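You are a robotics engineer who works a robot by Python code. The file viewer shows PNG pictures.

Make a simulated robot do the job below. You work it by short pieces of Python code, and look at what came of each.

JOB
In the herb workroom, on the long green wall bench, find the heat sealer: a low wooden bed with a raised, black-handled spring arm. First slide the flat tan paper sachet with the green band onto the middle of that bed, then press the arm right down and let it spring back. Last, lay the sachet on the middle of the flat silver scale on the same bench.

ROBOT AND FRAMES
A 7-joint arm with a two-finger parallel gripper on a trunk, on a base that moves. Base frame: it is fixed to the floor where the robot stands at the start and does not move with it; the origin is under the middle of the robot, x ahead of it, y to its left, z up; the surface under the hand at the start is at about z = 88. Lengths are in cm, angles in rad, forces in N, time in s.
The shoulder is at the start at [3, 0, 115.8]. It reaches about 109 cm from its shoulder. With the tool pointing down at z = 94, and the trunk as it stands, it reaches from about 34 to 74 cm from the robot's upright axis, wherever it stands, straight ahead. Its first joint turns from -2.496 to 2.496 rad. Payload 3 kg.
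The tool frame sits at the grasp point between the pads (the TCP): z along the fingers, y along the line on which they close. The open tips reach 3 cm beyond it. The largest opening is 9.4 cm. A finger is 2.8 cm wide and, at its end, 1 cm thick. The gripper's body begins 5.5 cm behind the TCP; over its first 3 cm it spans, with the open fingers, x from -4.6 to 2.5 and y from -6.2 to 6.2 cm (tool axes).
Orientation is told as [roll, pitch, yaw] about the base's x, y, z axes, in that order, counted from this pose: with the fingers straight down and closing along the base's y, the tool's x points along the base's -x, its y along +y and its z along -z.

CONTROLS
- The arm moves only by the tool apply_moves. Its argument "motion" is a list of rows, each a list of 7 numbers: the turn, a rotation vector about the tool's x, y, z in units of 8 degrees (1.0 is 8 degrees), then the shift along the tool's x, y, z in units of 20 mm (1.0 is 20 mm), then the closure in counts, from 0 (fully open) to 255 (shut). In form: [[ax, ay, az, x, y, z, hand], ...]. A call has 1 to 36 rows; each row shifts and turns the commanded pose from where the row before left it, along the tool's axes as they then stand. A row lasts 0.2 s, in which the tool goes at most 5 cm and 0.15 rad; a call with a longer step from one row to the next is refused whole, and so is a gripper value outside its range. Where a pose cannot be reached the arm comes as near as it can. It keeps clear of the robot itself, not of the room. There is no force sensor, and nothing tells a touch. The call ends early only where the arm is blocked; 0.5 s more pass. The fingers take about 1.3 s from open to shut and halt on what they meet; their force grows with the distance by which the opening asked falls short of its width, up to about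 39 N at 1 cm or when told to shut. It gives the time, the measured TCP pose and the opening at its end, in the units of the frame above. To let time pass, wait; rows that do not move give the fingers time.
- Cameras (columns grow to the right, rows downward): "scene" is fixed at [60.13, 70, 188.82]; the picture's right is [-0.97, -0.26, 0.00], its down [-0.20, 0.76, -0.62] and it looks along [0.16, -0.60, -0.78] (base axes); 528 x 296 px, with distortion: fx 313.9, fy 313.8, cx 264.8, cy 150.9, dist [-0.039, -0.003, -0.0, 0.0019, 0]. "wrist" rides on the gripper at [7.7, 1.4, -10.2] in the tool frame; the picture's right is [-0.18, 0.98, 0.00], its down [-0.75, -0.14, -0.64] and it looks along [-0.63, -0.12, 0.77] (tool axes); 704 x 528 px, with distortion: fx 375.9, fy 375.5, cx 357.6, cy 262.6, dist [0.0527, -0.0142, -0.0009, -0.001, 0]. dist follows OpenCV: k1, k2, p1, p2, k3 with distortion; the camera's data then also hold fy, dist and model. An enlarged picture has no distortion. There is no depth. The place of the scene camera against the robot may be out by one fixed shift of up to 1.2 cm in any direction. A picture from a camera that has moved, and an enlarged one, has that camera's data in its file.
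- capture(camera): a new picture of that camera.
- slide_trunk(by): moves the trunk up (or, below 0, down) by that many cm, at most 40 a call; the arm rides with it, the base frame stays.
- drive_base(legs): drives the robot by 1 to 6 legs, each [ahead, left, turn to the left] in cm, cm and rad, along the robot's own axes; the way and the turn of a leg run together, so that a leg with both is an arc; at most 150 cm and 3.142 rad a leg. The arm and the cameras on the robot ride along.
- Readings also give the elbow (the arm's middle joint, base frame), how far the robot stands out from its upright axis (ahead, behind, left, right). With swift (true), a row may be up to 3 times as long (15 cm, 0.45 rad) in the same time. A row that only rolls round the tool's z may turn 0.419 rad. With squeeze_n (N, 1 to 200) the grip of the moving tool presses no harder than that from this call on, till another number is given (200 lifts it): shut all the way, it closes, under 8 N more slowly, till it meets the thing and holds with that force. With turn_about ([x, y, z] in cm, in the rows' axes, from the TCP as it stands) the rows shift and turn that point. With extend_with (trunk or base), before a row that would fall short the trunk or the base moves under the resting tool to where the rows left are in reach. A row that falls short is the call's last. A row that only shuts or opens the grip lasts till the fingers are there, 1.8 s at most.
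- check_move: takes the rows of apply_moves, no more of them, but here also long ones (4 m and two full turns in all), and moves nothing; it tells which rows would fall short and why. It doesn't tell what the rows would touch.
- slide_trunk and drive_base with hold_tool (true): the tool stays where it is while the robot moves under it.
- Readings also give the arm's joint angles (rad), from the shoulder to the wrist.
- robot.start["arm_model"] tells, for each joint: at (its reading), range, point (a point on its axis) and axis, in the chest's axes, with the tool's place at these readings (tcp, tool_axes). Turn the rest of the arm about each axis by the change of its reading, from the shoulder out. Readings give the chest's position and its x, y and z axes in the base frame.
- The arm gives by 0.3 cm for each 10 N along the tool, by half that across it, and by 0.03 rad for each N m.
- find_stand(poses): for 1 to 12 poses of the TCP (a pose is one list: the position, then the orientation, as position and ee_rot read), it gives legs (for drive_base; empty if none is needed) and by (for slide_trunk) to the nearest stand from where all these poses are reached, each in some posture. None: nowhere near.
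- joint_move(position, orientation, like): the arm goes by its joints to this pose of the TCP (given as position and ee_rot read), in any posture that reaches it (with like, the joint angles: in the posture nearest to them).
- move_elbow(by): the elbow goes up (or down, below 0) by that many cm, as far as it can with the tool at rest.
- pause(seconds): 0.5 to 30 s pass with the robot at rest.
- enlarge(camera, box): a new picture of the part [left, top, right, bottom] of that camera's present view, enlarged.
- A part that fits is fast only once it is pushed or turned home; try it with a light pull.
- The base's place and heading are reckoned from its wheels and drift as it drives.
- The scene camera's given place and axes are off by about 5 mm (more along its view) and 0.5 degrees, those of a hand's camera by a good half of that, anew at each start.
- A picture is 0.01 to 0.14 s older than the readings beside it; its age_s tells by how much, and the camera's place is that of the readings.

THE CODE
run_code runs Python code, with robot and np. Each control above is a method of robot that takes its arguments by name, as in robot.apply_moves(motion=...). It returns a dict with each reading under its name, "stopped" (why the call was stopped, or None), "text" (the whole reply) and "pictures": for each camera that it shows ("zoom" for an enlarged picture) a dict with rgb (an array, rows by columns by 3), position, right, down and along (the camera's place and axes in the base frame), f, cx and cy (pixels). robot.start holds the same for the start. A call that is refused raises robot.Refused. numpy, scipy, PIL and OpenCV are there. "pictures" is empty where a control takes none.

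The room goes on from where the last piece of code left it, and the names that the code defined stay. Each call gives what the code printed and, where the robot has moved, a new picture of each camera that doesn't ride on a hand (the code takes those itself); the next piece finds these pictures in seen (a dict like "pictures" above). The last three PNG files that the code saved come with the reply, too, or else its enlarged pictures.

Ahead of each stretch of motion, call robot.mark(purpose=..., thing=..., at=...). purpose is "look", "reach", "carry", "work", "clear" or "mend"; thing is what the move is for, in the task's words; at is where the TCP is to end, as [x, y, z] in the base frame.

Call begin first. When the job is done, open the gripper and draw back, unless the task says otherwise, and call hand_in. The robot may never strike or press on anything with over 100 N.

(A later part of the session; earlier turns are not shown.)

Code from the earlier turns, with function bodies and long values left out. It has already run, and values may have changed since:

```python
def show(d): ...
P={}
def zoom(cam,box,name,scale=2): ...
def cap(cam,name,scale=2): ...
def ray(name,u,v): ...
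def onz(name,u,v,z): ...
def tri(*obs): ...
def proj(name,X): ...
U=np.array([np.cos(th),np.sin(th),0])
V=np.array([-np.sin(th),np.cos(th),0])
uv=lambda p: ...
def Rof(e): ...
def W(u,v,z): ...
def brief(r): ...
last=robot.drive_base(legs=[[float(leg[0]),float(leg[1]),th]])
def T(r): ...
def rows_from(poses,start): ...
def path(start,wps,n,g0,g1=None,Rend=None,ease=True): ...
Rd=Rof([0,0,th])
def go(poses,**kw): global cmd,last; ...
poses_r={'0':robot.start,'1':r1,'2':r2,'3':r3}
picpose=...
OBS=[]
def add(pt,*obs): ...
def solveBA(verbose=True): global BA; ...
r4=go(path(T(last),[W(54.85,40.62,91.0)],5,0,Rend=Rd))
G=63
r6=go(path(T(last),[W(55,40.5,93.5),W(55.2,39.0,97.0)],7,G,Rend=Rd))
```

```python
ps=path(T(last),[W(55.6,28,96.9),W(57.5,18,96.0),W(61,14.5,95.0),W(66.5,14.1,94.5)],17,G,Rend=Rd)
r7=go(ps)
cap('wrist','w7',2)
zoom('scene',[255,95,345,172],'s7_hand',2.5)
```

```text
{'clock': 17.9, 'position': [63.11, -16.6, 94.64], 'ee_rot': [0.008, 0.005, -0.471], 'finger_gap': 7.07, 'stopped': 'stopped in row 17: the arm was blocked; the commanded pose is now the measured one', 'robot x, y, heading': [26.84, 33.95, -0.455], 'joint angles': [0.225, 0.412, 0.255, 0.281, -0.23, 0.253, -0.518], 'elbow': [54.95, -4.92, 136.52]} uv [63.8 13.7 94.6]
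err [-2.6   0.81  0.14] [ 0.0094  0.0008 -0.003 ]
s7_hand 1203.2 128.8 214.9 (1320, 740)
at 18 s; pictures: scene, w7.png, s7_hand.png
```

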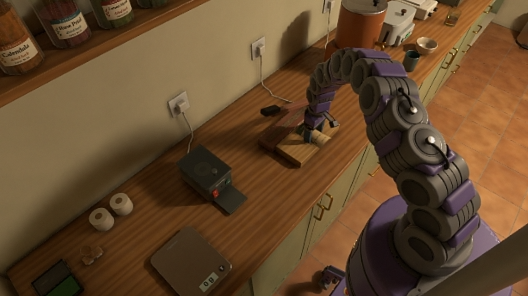

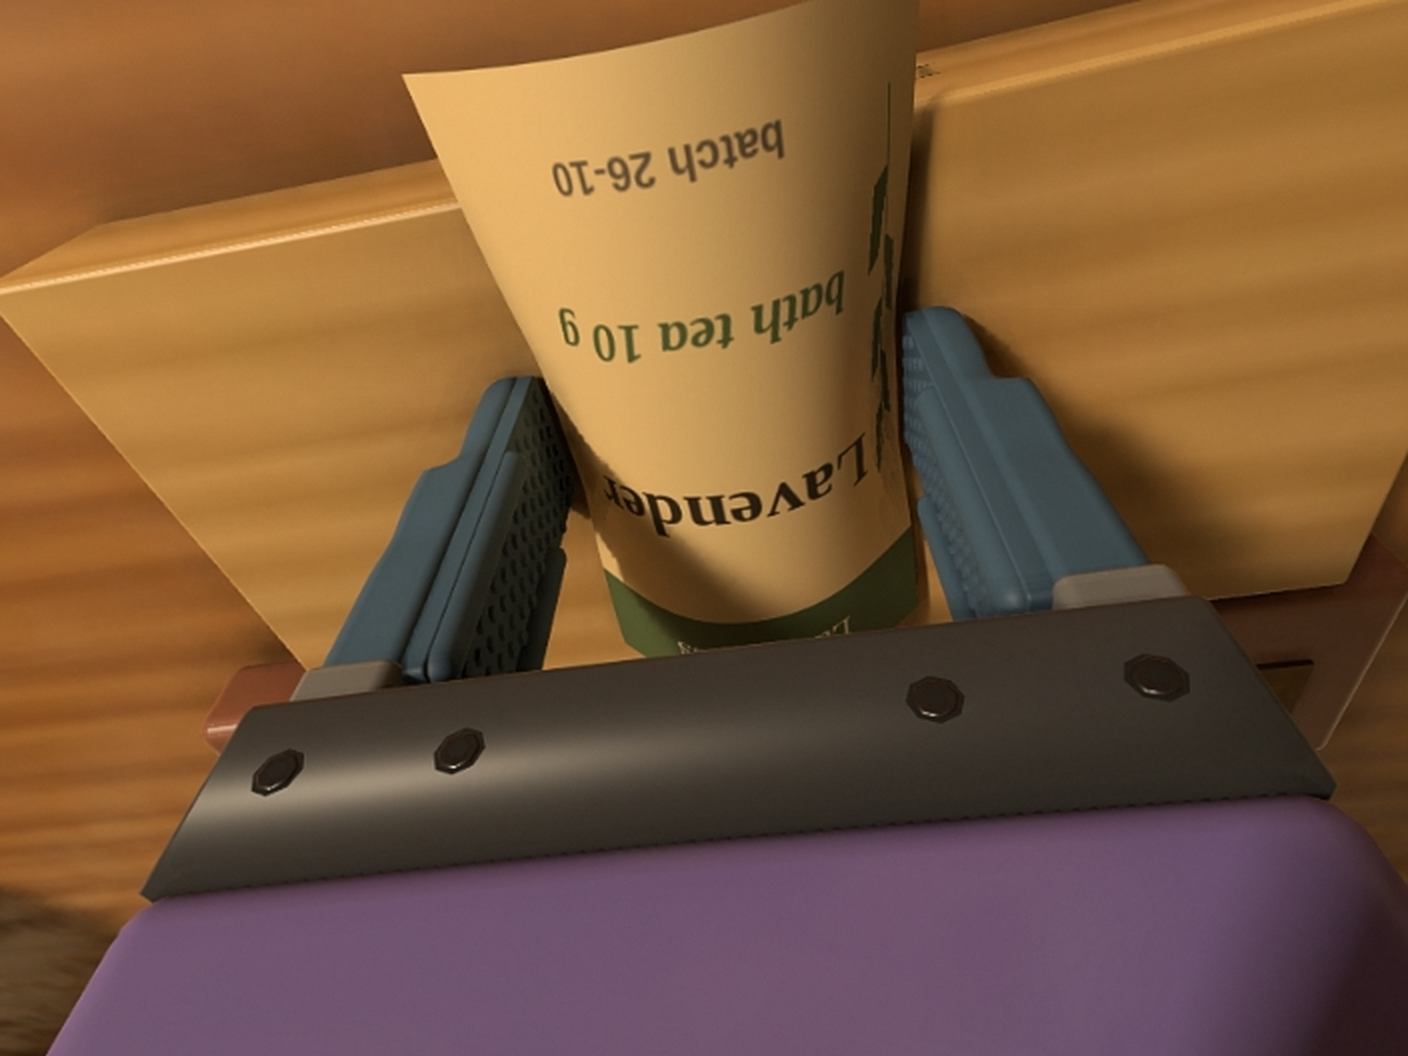

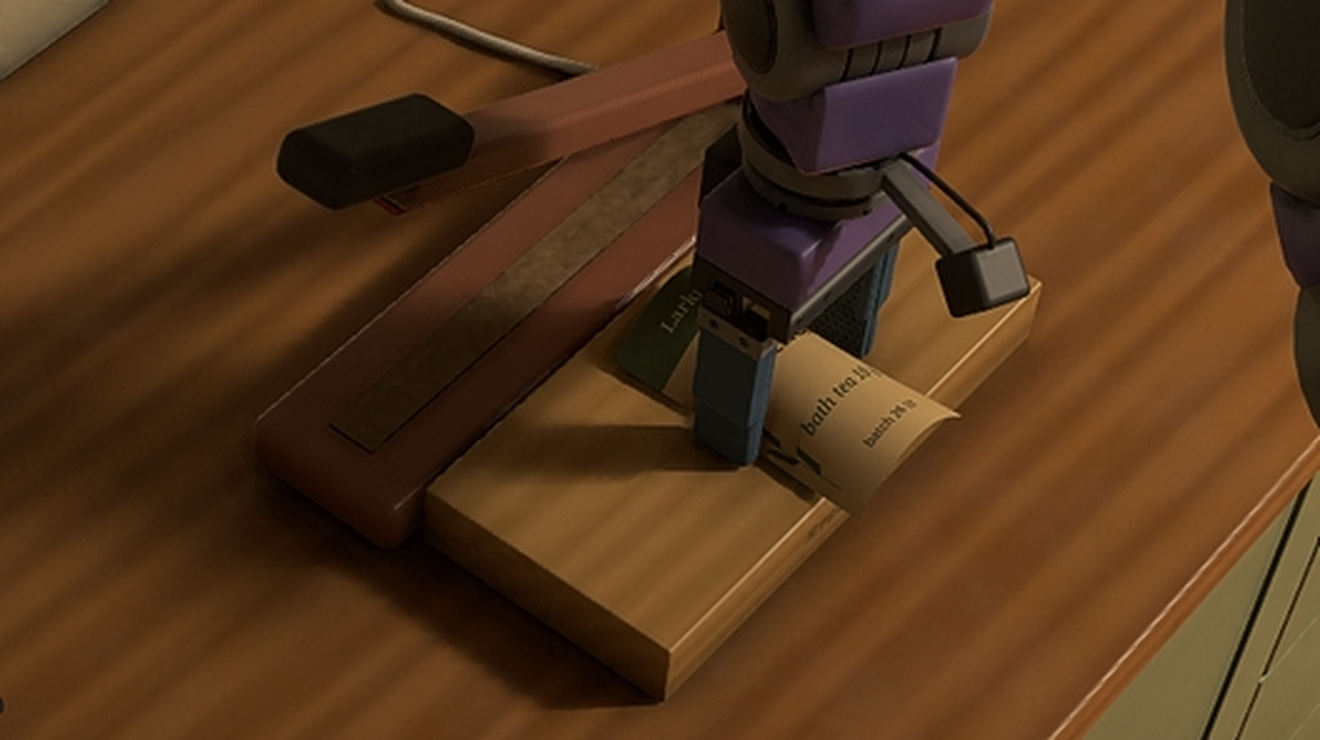

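```python
def cray(n,u,v): return BA['corr'](n,*ray(n,u,v))
def conz(n,u,v,z):
    o,d=cray(n,u,v); x=o+d*(z-o[2])/d[2]; return np.array([x@U,x@V,z]).round(2)
print(conz('s7_hand',668,652,91.14),conz('s7_hand',427,487,91.14),conz('s7_hand',1040,282,91.14))
print(conz('s_seal',710,660,91.14),conz('s_seal',496,518,91.14),conz('s_seal',1039,336,91.14))
poses_r['7']=r7; picpose.update({'w7':'7','w7_l':'7','w7_r':'7'})
add('b2',('w7',-6,296)); add('b4',('w7',1345,582)); add('st1',('w7',1313,661))
b=solveBA()
print(last['text'])
zoom('wrist',[220,160,350,290],'w7_l',2)
zoom('scene',[285,105,335,150],'s7_b',2.5)
```

```text
[59.14 27.58 91.14] [71.92 27.49 91.14] [59.2   0.65 91.14]
[59.19 27.44 91.14] [71.85 27.56 91.14] [59.13  0.66 91.14]
cost 17.46174013533757 294
wt [-0.0004 -0.2594 -0.0244] [0.046  0.0444 0.0625]
wr [ 0.0028 -0.0037 -0.006 ] [0.0017 0.0019 0.0026]
st [-0.2691  0.1782  0.0284] [0.3289 0.298  0.1713]
sr [ 0.0069 -0.0037 -0.0032] [0.0024 0.0018 0.0031]
ot [-0.077  -0.3247  0.004 ] [0.1451 0.1574 0.0023]
fw 0.9827 0.0151
0 [ 0.001 -0.001  0.009  0.    -0.     0.   ]
1 [ 0.014  0.009 -0.011 -0.    -0.001  0.001]
2 [ 0.008 -0.016 -0.005  0.    -0.     0.   ]
3 [-0.001  0.028 -0.022  0.001  0.     0.   ]
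4 [-0.002 -0.012  0.041 -0.    -0.    -0.   ]
6 [ 0.003 -0.006  0.006 -0.    -0.     0.   ]
7 [-0.023 -0.002 -0.015 -0.     0.    -0.   ]
A [61.47 36.17 87.62] [0.05 0.05 0.09]
B [61.42 45.16 87.62] [0.06 0.05 0.09]
C [48.41 45.11 87.61] [0.05 0.05 0.09]
D [48.47 36.08 87.61] [0.04 0.05 0.09]
H [70.78 82.84 89.32] [0.17 0.15 0.19]
b1 [71.95  0.74 91.22] [0.13 0.13 0.12]
b2 [59.3   0.74 91.22] [0.1  0.12 0.12]
b3 [59.12 27.51 91.21] [0.08 0.1  0.11]
b3low [59.09 27.51 87.71] [0.08 0.12 0.15]
b4 [71.82 27.66 91.23] [0.1  0.08 0.11]
gA [58.87 36.16 87.62] [0.05 0.05 0.08]
gB [58.81 45.15 87.62] [0.06 0.05 0.09]
piv [73.66 -2.32 93.5 ] [0.14 0.26 0.34]
r [70.79 79.02 89.32] [0.16 0.14 0.19]
st1 [74.83 27.73 91.35] [0.11 0.09 0.13]
st2 [77.21 27.76 91.35] [0.11 0.11 0.14]
stem [49.69 44.44 87.55] [0.05 0.04 0.11]
clock: 17.9
position: [63.11, -16.6, 94.64]
ee_rot: [0.008, 0.005, -0.471]
finger_gap: 7.07
joint angles: [0.225, 0.412, 0.255, 0.281, -0.23, 0.253, -0.518]
elbow: [54.95, -4.92, 136.52]
joints allow a turn about the tool's z of: [3.665, -2.443]
trunk travel left (down, up): [-25.0, 14.0]
robot x, y, heading: [26.84, 33.95, -0.455]
stands out: [61.1, 28.7, 25.4, 36.0]
chest position: [27.19, 33.56, 124.22]
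chest axes: [[0.8999, -0.4362, -0.0028], [0.4362, 0.8999, 0.0013], [0.0019, -0.0024, 1.0]]
stopped in row 17: the arm was blocked; the commanded pose is now the measured one
w7_l 1521.9 643.5 413.7 (1408, 1050)
s7_b 2060.6 -33.2 301.7 (1320, 740)
at 18 s; pictures: w7_l.png, s7_b.png
```

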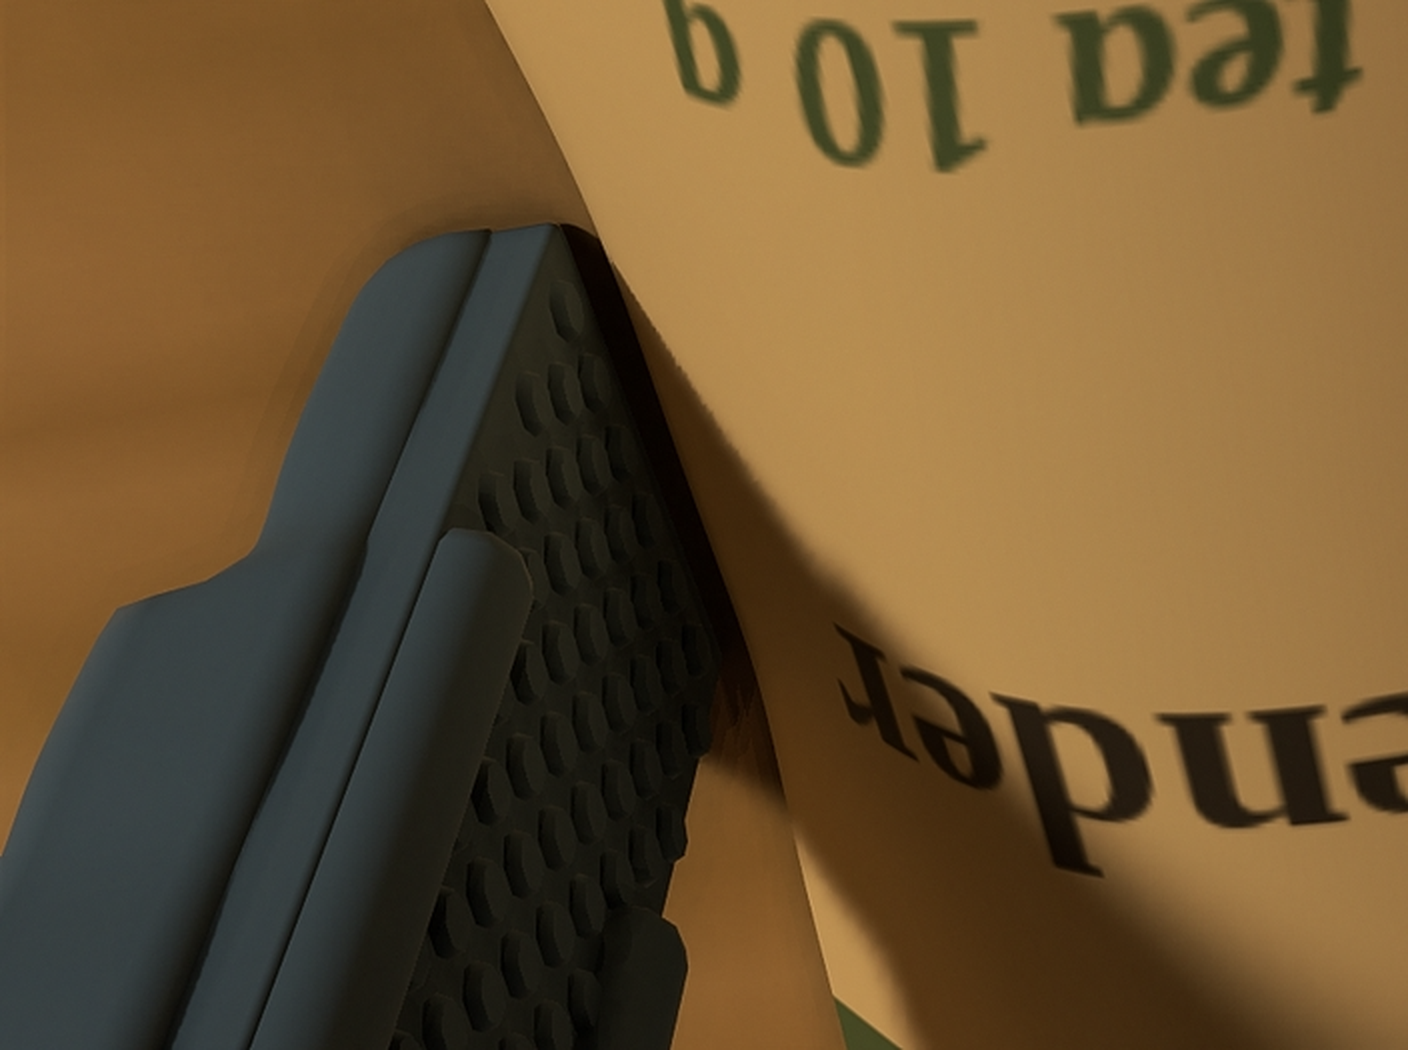

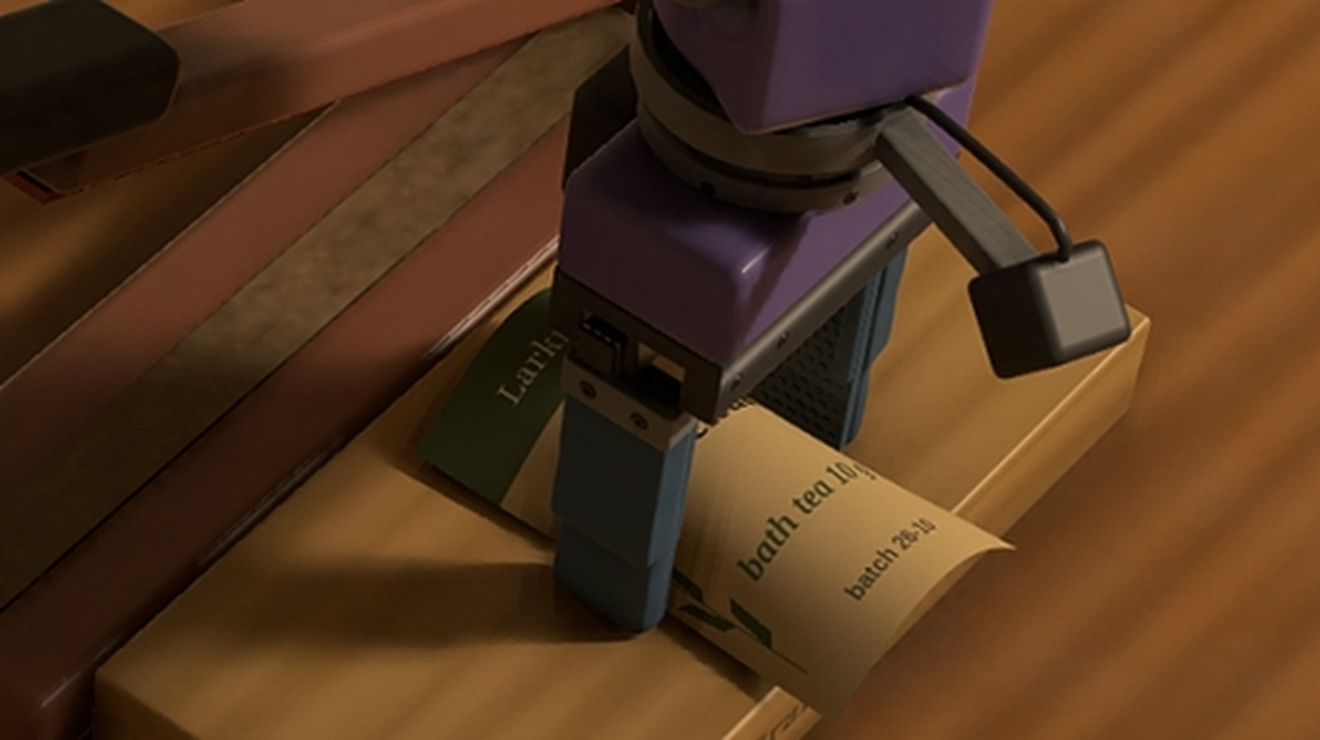

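```python
q=W(66.5,14.15,94.75)
ps=path(T(last),[W(64.8,13.9,94.8),q],5,G,Rend=Rd)
ps+=[(q,Rd,G),(q,Rd,42),(q,Rd,20),(q,Rd,0)]
r8=go(ps)
cap('wrist','w8',2)
zoom('scene',[255,95,345,172],'s8_hand',2.5)
```

```text
{'clock': 25.7, 'position': [65.69, -17.21, 94.92], 'ee_rot': [0.001, -0.001, -0.474], 'finger_gap': 9.36, 'stopped': None, 'robot x, y, heading': [26.84, 33.95, -0.455], 'joint angles': [0.195, 0.426, 0.241, 0.253, -0.18, 0.272, -0.517], 'elbow': [57.17, -4.36, 135.77]} uv [66.4 14.3 94.9]
err [-0.04  0.16  0.17] [ 0.0004 -0.0013 -0.006 ]
s8_hand 1203.2 128.8 214.9 (1320, 740)
at 26 s; pictures: scene, w8.png, s8_hand.png
```

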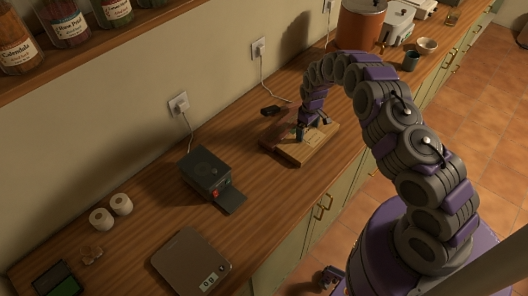

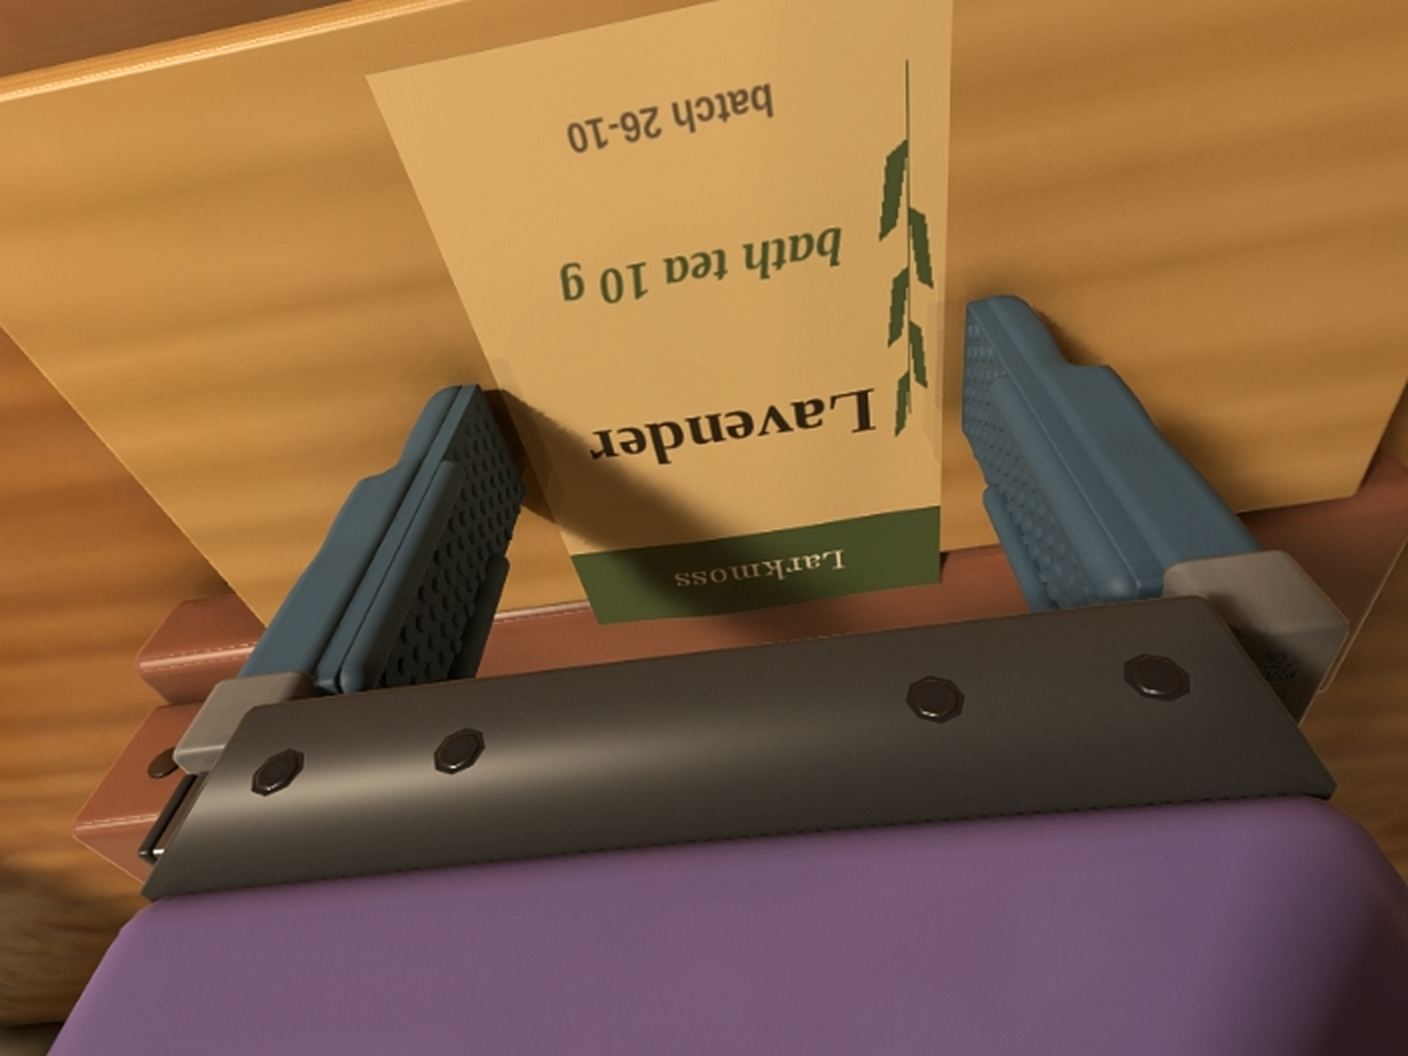

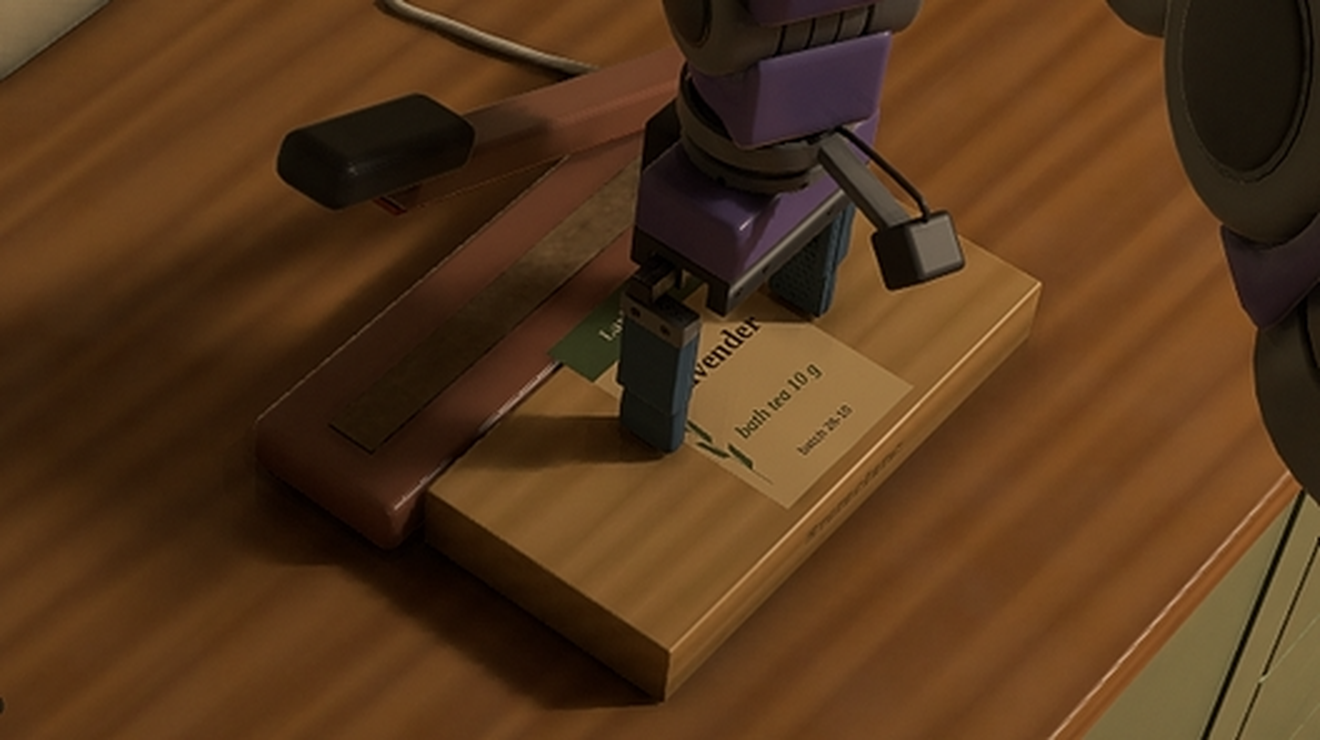

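```python
poses_r['8']=r8; picpose.update({'w8':'8'})
add('A2',('w8',598,624)); add('B2',('w8',940,582),('s8_hand',547,355)); add('D2',('w8',366,75),('s8_hand',912,386))
OBS=[o for o in OBS if o[0]!='A2']
add('b4',('w8',1355,494)); add('piv',('w8',163,763))
add('h1',('s_seal',533,203),('w1_seal',965,797),('w_seal',868,838))
add('h2',('s_seal',428,238),('w1_seal',1255,815),('w_seal',1058,938))
add('h3',('s_seal',374,205),('w1_seal',1282,922),('w_seal',1035,992))
add('h4',('s_seal',490,172),('w1_seal',997,900),('w_seal',843,895))
add('lip',('s_seal',466,276),('w1_seal',1130,749))
b=solveBA()
for z in (91.2,91.3,91.4):
    c=[conz('w8',*q,z) for q in [(598,624),(940,582),(366,75)]]
    print(z,c,np.linalg.norm(c[0]-c[1]).round(2),np.linalg.norm(c[0]-c[2]).round(2))
```

```text
cost 21.653055201293455 360
wt [-0.0073 -0.252  -0.0305] [0.0453 0.0413 0.062 ]
wr [ 0.0025 -0.0033 -0.0048] [0.0016 0.0018 0.0023]
st [-0.1382  0.0594  0.0438] [0.3006 0.2728 0.1676]
sr [ 0.0079 -0.0031 -0.0043] [0.0022 0.0017 0.0029]
ot [-0.079  -0.306   0.0037] [0.1434 0.1458 0.0022]
fw 0.9822 0.0152
0 [ 0.    -0.001  0.009  0.    -0.     0.   ]
1 [ 0.01   0.009 -0.014 -0.    -0.     0.   ]
2 [ 0.009 -0.016 -0.006  0.    -0.     0.   ]
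3 [-0.004  0.03  -0.023  0.001  0.     0.   ]
4 [-0.005 -0.009  0.04  -0.    -0.    -0.   ]
6 [ 0.002 -0.005  0.005 -0.    -0.     0.   ]
7 [-0.031  0.005 -0.021 -0.     0.    -0.   ]
8 [ 0.016 -0.012  0.012  0.    -0.    -0.   ]
A [61.45 36.17 87.63] [0.05 0.05 0.08]
B [61.42 45.15 87.63] [0.06 0.05 0.08]
B2 [72.77 18.56 91.24] [0.14 0.13 0.19]
C [48.41 45.12 87.62] [0.05 0.05 0.09]
D [48.46 36.09 87.62] [0.04 0.05 0.08]
D2 [59.78  9.84 91.65] [0.1  0.27 0.43]
H [70.83 82.8  89.34] [0.16 0.14 0.18]
b1 [71.89  0.73 91.2 ] [0.12 0.13 0.12]
b2 [59.25  0.74 91.2 ] [0.09 0.11 0.11]
b3 [59.1  27.5  91.19] [0.08 0.1  0.11]
b3low [59.07 27.51 87.71] [0.07 0.11 0.15]
b4 [71.77 27.66 91.2 ] [0.09 0.07 0.11]
gA [58.85 36.16 87.62] [0.05 0.05 0.08]
gB [58.81 45.15 87.63] [0.06 0.05 0.08]
h1 [ 74.69  22.32 106.12] [0.11 0.13 0.2 ]
h2 [ 74.73  29.33 109.19] [0.11 0.11 0.18]
h3 [ 77.48  29.48 109.26] [0.12 0.11 0.18]
h4 [ 77.4   22.21 106.21] [0.12 0.13 0.2 ]
lip [ 75.28  25.96 103.82] [0.14 0.23 0.35]
piv [73.64 -2.41 93.35] [0.11 0.19 0.2 ]
r [70.83 78.98 89.33] [0.15 0.13 0.18]
st1 [74.8  27.71 91.34] [0.1  0.09 0.13]
st2 [77.18 27.74 91.34] [0.1  0.1  0.14]
stem [49.69 44.45 87.56] [0.05 0.04 0.11]
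91.2 [array([72.72,  9.55, 91.2 ]), array([72.78, 18.58, 91.2 ]), array([59.81,  9.64, 91.2 ])] 9.03 12.91
91.3 [array([72.62,  9.6 , 91.3 ]), array([72.68, 18.55, 91.3 ]), array([59.8 ,  9.68, 91.3 ])] 8.95 12.82
91.4 [array([72.52,  9.64, 91.4 ]), array([72.57, 18.53, 91.4 ]), array([59.79,  9.72, 91.4 ])] 8.89 12.73
at 26 s; pictures: none, as the robot has not moved
```

```python
robot.mark(purpose='reach',thing='black handle of the sealer arm',at=W(76.08,24.1,110.7).round(1).tolist())
ps=path(T(last),[W(66.4,14.4,99),W(67,17,106),W(71,21.3,112),W(76.08,23.7,112.2)],14,0,Rend=Rd)
gs=[0,0,0,0,60,120,180,230,255,255,255,255,255,255]
ps=[(a,b_,g) for (a,b_,_),g in zip(ps,gs)]
print([uv(a).tolist() for a,_,_ in ps])
r9=go(ps,squeeze_n=20)
cap('wrist','w9',2)
zoom('scene',[240,85,350,172],'s9_hand',2.5)
```

```text
[[66.4, 14.3, 95.8], [66.4, 14.3, 97.1], [66.4, 14.4, 98.8], [66.4, 14.7, 100.7], [66.5, 15.5, 102.9], [66.8, 16.5, 105.0], [67.3, 17.5, 107.1], [68.2, 18.8, 109.3], [69.4, 20.2, 111.1], [70.8, 21.2, 112.0], [72.4, 22.0, 112.1], [73.9, 22.7, 112.2], [75.2, 23.3, 112.2], [76.1, 23.7, 112.2]]
{'clock': 29.1, 'position': [78.45, -12.77, 112.1], 'ee_rot': [-0.003, 0.004, -0.467], 'finger_gap': 3.08, 'stopped': None, 'robot x, y, heading': [26.84, 33.95, -0.455], 'joint angles': [0.089, 0.382, 0.15, 0.164, -0.127, 0.442, -0.316], 'elbow': [63.41, 1.98, 145.45]} uv [ 75.8  24.  112.1]
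err [-0.14  0.4  -0.1 ] [-0.0009  0.0049  0.001 ]
s9_hand 1064.0 161.2 224.3 (1320, 740)
at 30 s; pictures: scene, w9.png, s9_hand.png
```

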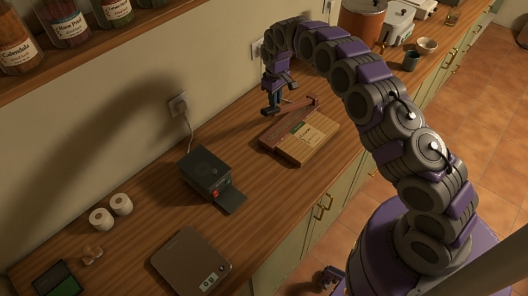

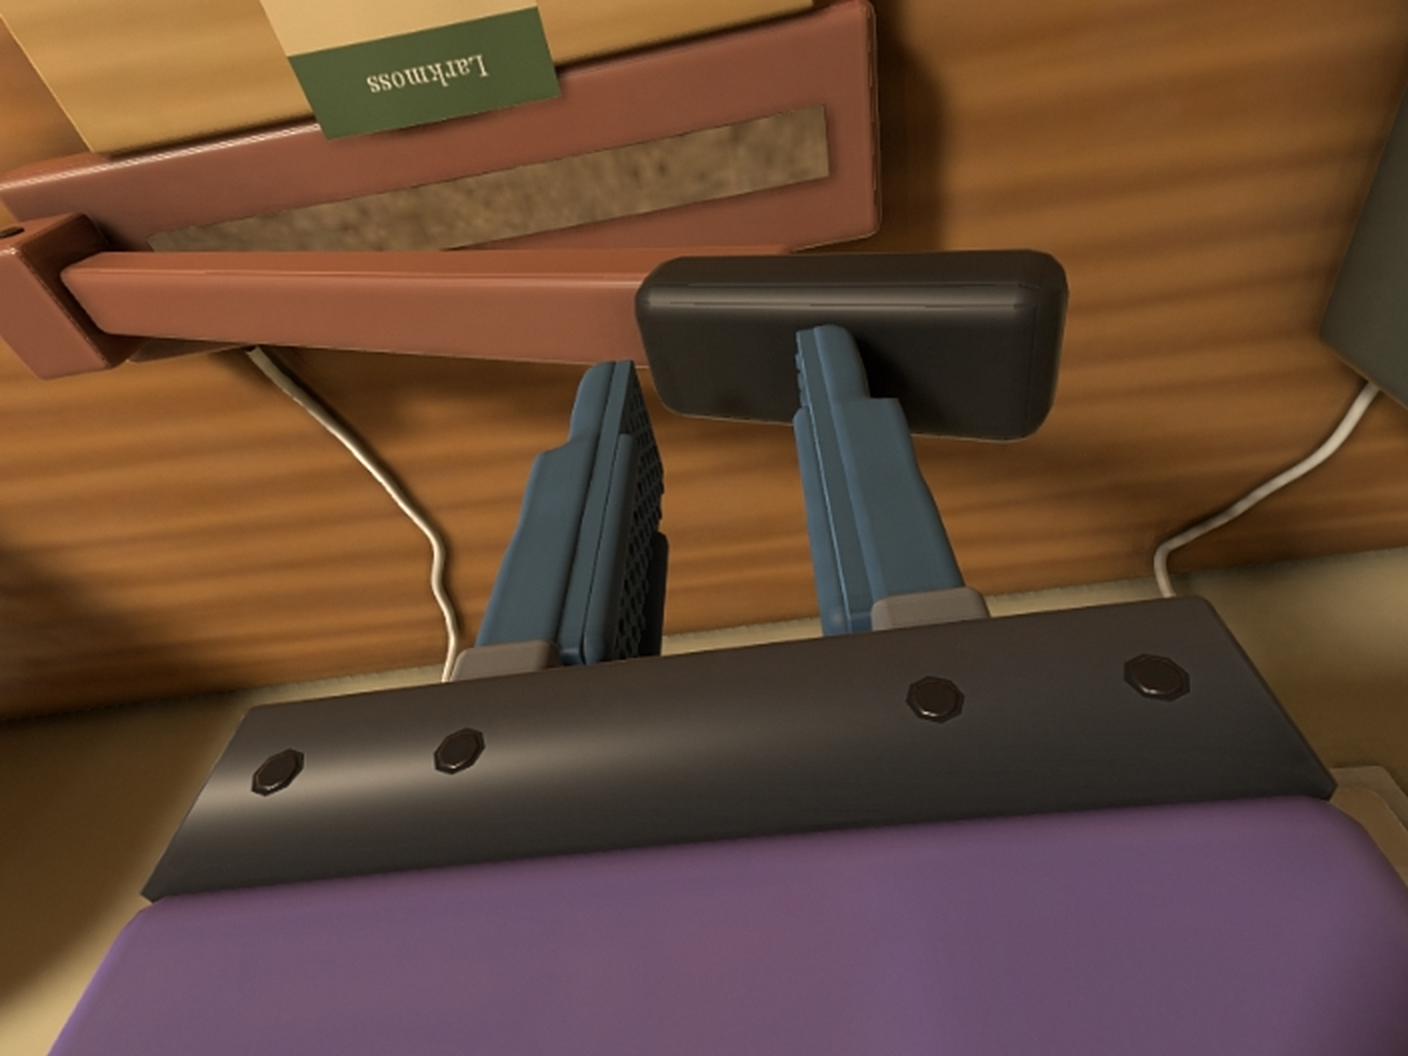

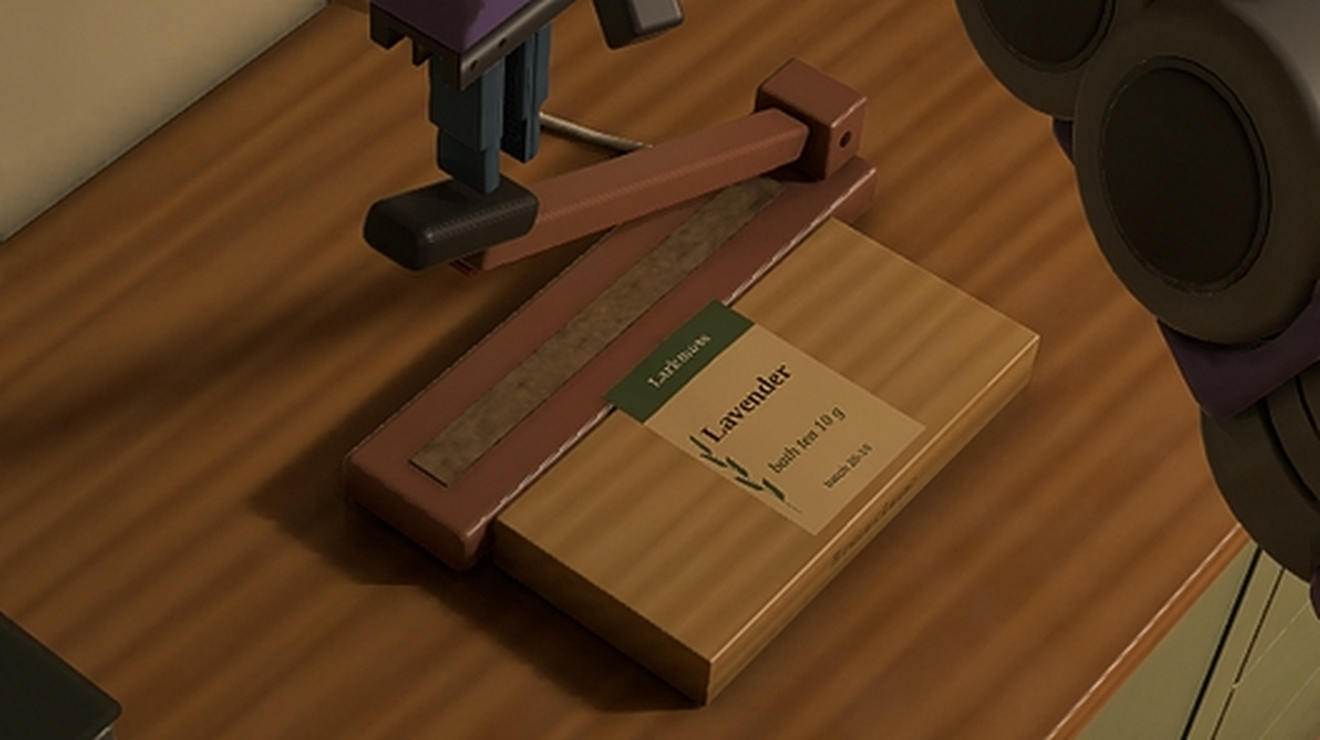

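```python
poses_r['9']=r9; picpose.update({'w9':'9'})
add('h1',('w9',660,296)); add('h2',('w9',1025,298)); add('h3',('w9',1020,430)); add('h4',('w9',680,408))
add('st1',('w9',824,104)); add('st2',('w9',829,176)); add('B2',('w9',561,96),('s9_hand',604,396)); add('D2',('s9_hand',925,429)); add('A2',('w8',598,624),('w9',327,140),('s9_hand',717,299)); add('b1',('w9',92,151))
b=solveBA(False)
for k in ('h1','h2','h3','h4','lip','piv','st1','st2','A2','B2','D2','b1','b2','b3','b4'): X=b['X'][k]; print(k,np.array([X@U,X@V,X[2]]).round(2))
cap('wrist','w9b',1)
```

```text
h1 [ 74.66  22.47 106.18]
h2 [ 74.65  29.43 109.26]
h3 [ 77.41  29.57 109.31]
h4 [ 77.39  22.36 106.26]
lip [ 75.27  26.03 103.83]
piv [73.68 -2.32 93.37]
st1 [74.78 27.78 91.34]
st2 [77.17 27.81 91.34]
A2 [72.83  9.5  91.15]
B2 [72.83 18.53 91.25]
D2 [59.85  9.76 91.45]
b1 [71.92  0.83 91.21]
b2 [59.29  0.79 91.21]
b3 [59.11 27.53 91.2 ]
b4 [71.76 27.71 91.21]
at 30 s; pictures: w9b.png
```

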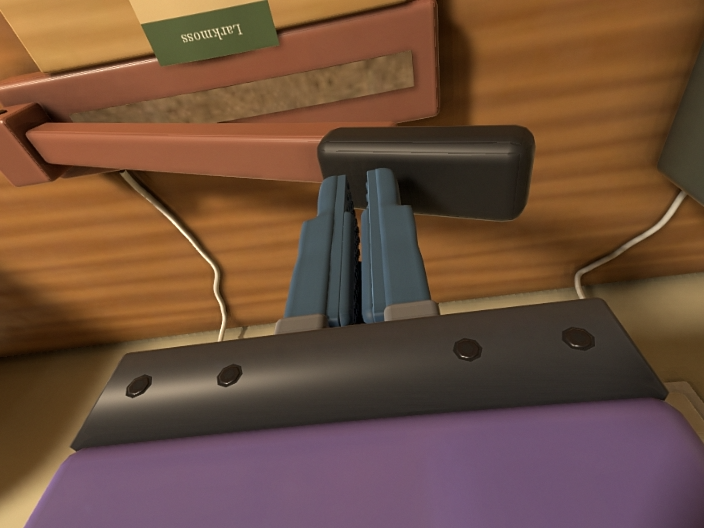

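```python
def arc(t,along=30.9,up=1.85):
    return W(76.03,-2.35+along*np.cos(t)-up*np.sin(t)-1.1,93.37+along*np.sin(t)+up*np.cos(t)+3)
robot.mark(purpose='work',thing='press the sealer arm right down',at=arc(0).round(1).tolist())
ts=[0.445,0.42,0.385,0.34,0.29,0.235,0.18,0.13,0.09,0.058,0.034,0.017,0.005,-0.003]
ps=[(arc(t),Rd,255) for t in ts]
print([uv(a).tolist() for a,_,_ in ps])
r10=go(ps)
cap('wrist','w10',2)
zoom('scene',[240,85,350,172],'s10_hand',2.5)
zoom('scene',[250,125,300,160],'s10_b',2.5)
```

```text
[[76.0, 23.6, 111.3], [76.0, 24.0, 110.7], [76.0, 24.5, 109.7], [76.0, 25.1, 108.4], [76.0, 25.6, 107.0], [76.0, 26.2, 105.4], [76.0, 26.6, 103.7], [76.0, 26.9, 102.2], [76.0, 27.2, 101.0], [76.0, 27.3, 100.0], [76.0, 27.4, 99.3], [76.0, 27.4, 98.7], [76.0, 27.4, 98.4], [76.0, 27.5, 98.1]]
{'clock': 33.2, 'position': [80.48, -10.09, 98.84], 'ee_rot': [0.001, -0.003, -0.458], 'finger_gap': 0.0, 'stopped': None, 'robot x, y, heading': [26.86, 33.95, -0.455], 'joint angles': [0.054, 0.45, 0.141, 0.176, -0.068, 0.356, -0.291], 'elbow': [66.93, 2.54, 136.31]} uv [76.4 27.3 98.8]
err [ 0.24 -0.3   0.71] [-0.0004 -0.0031  0.01  ]
s10_hand 1064.0 161.2 224.3 (1320, 740)
s10_b 2656.0 177.6 219.3 (1320, 740)
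at 33 s; pictures: scene, w10.png, s10_hand.png, s10_b.png
```

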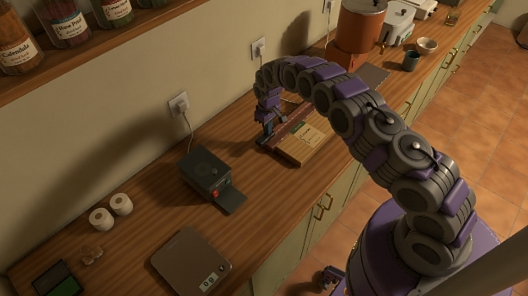

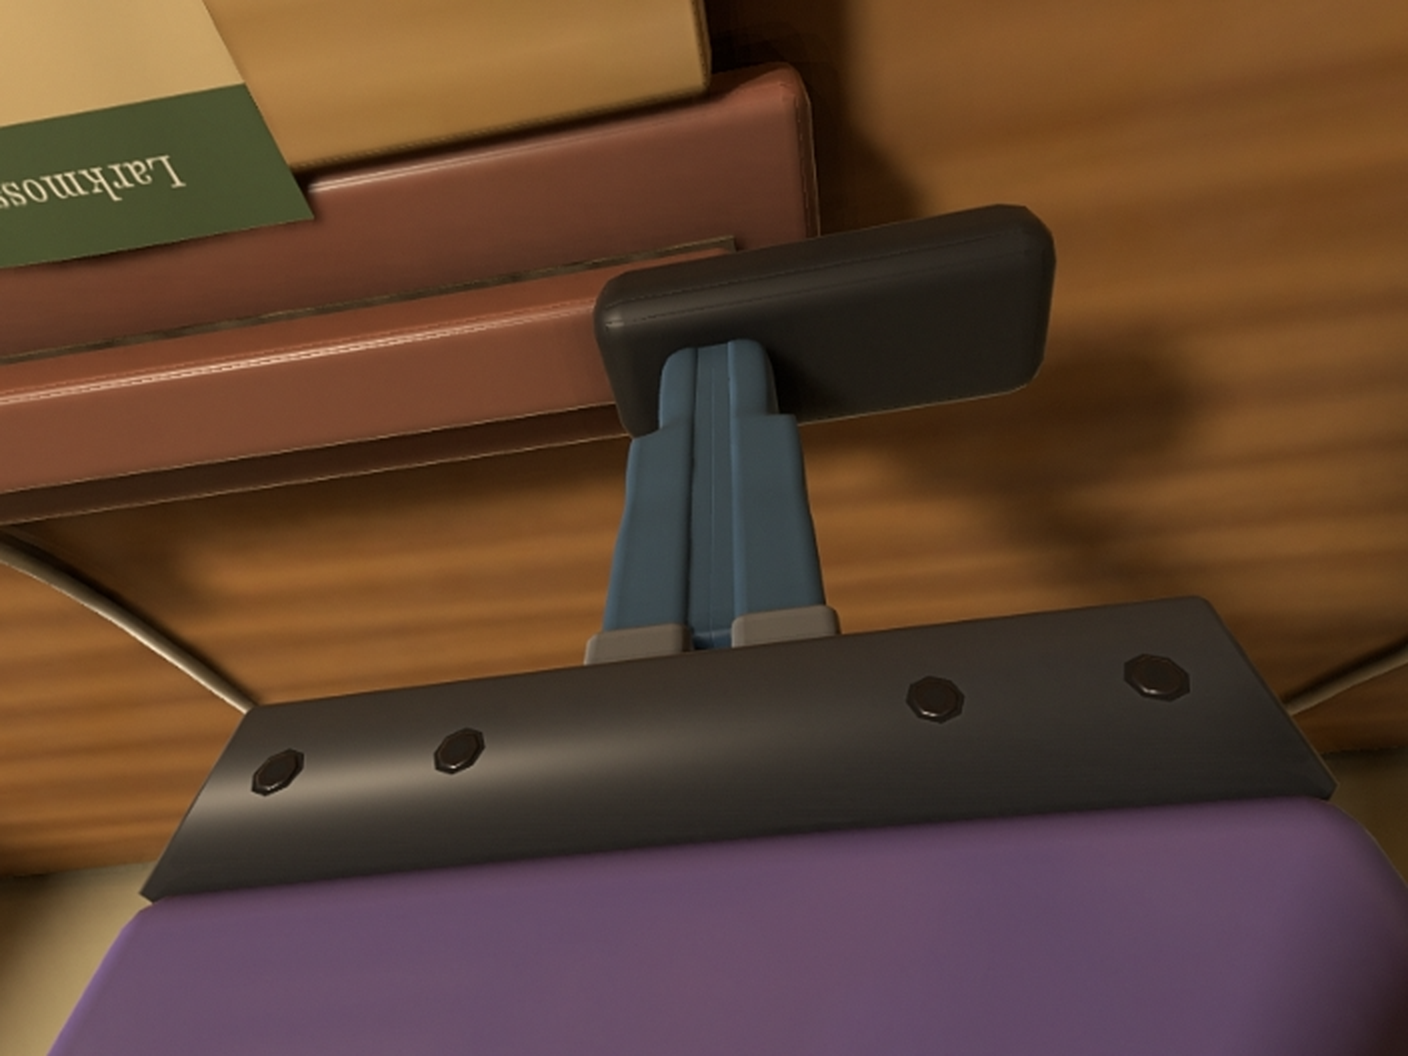

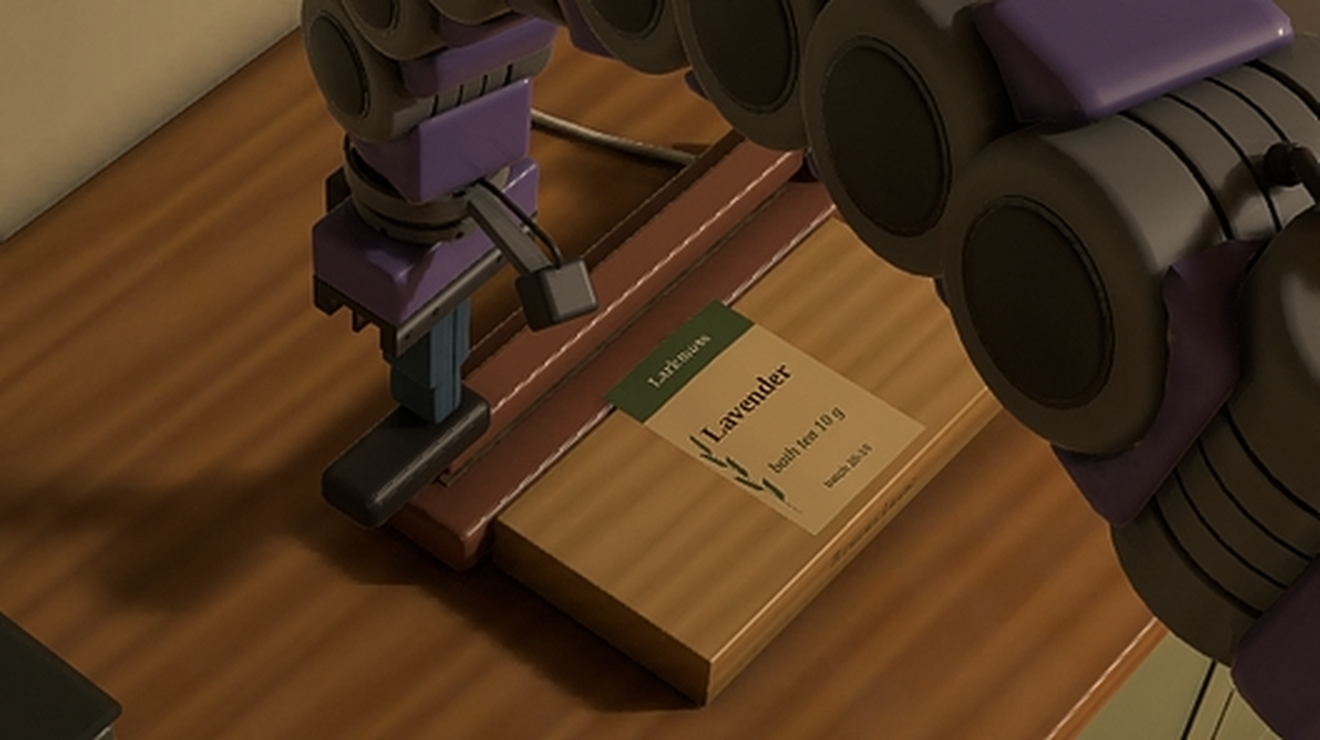

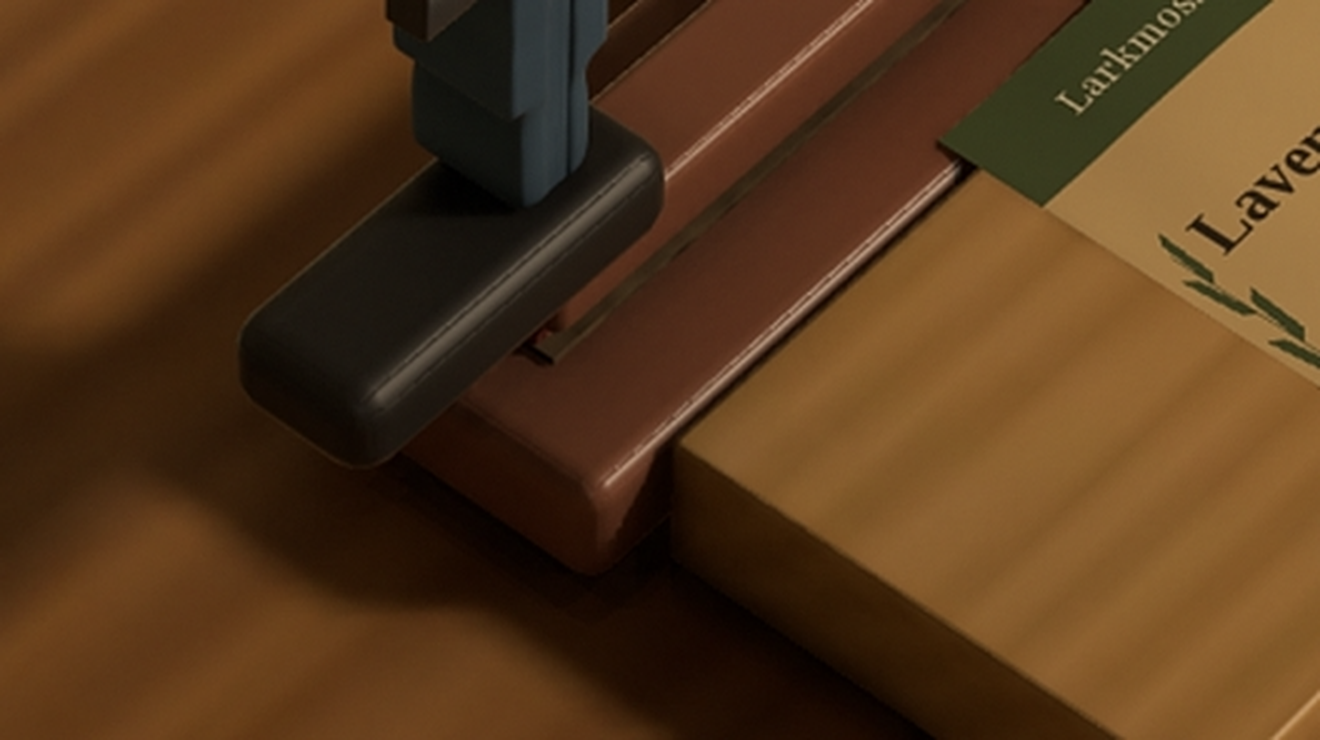

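```python
poses_r['10']=r10; picpose.update({'w10':'10','w10_z':'10'})
def conu(n,u_,v_,uu):
    o,d=cray(n,u_,v_); x=o+d*(uu-o@U)/(d@U); return np.array([x@U,x@V,x[2]]).round(2)
print('strip corner',conz('s10_b',552,362,91.34))
print('lip',conz('s10_b',540,340,91.34),conz('s10_b',540,340,91.7),conu('s10_b',540,340,75.27))
zoom('scene',[260,138,280,152],'s10_c',2.5)
zoom('wrist',[250,80,420,200],'w10_z',2)
print(last['text'])
```

```text
strip corner [74.77 27.87 91.34]
lip [75.3  27.62 91.34] [75.11 27.84 91.7 ] [75.27 27.65 91.4 ]
s10_c 4676.8 186.6 235.6 (1320, 740)
w10_z 1564.8 444.8 767.3 (1408, 1050)
clock: 33.2
position: [80.48, -10.09, 98.84]
ee_rot: [0.001, -0.003, -0.458]
finger_gap: 0.0
joint angles: [0.054, 0.45, 0.141, 0.176, -0.068, 0.356, -0.291]
elbow: [66.93, 2.54, 136.31]
joints allow a turn about the tool's z of: [3.491, -2.967]
trunk travel left (down, up): [-25.0, 14.0]
robot x, y, heading: [26.86, 33.95, -0.455]
stands out: [73.7, 28.8, 25.4, 25.9]
chest position: [27.2, 33.68, 124.21]
chest axes: [[0.8998, -0.4362, -0.0019], [0.4362, 0.8998, 0.0002], [0.0016, -0.001, 1.0]]
at 33 s; pictures: s10_c.png, w10_z.png
```

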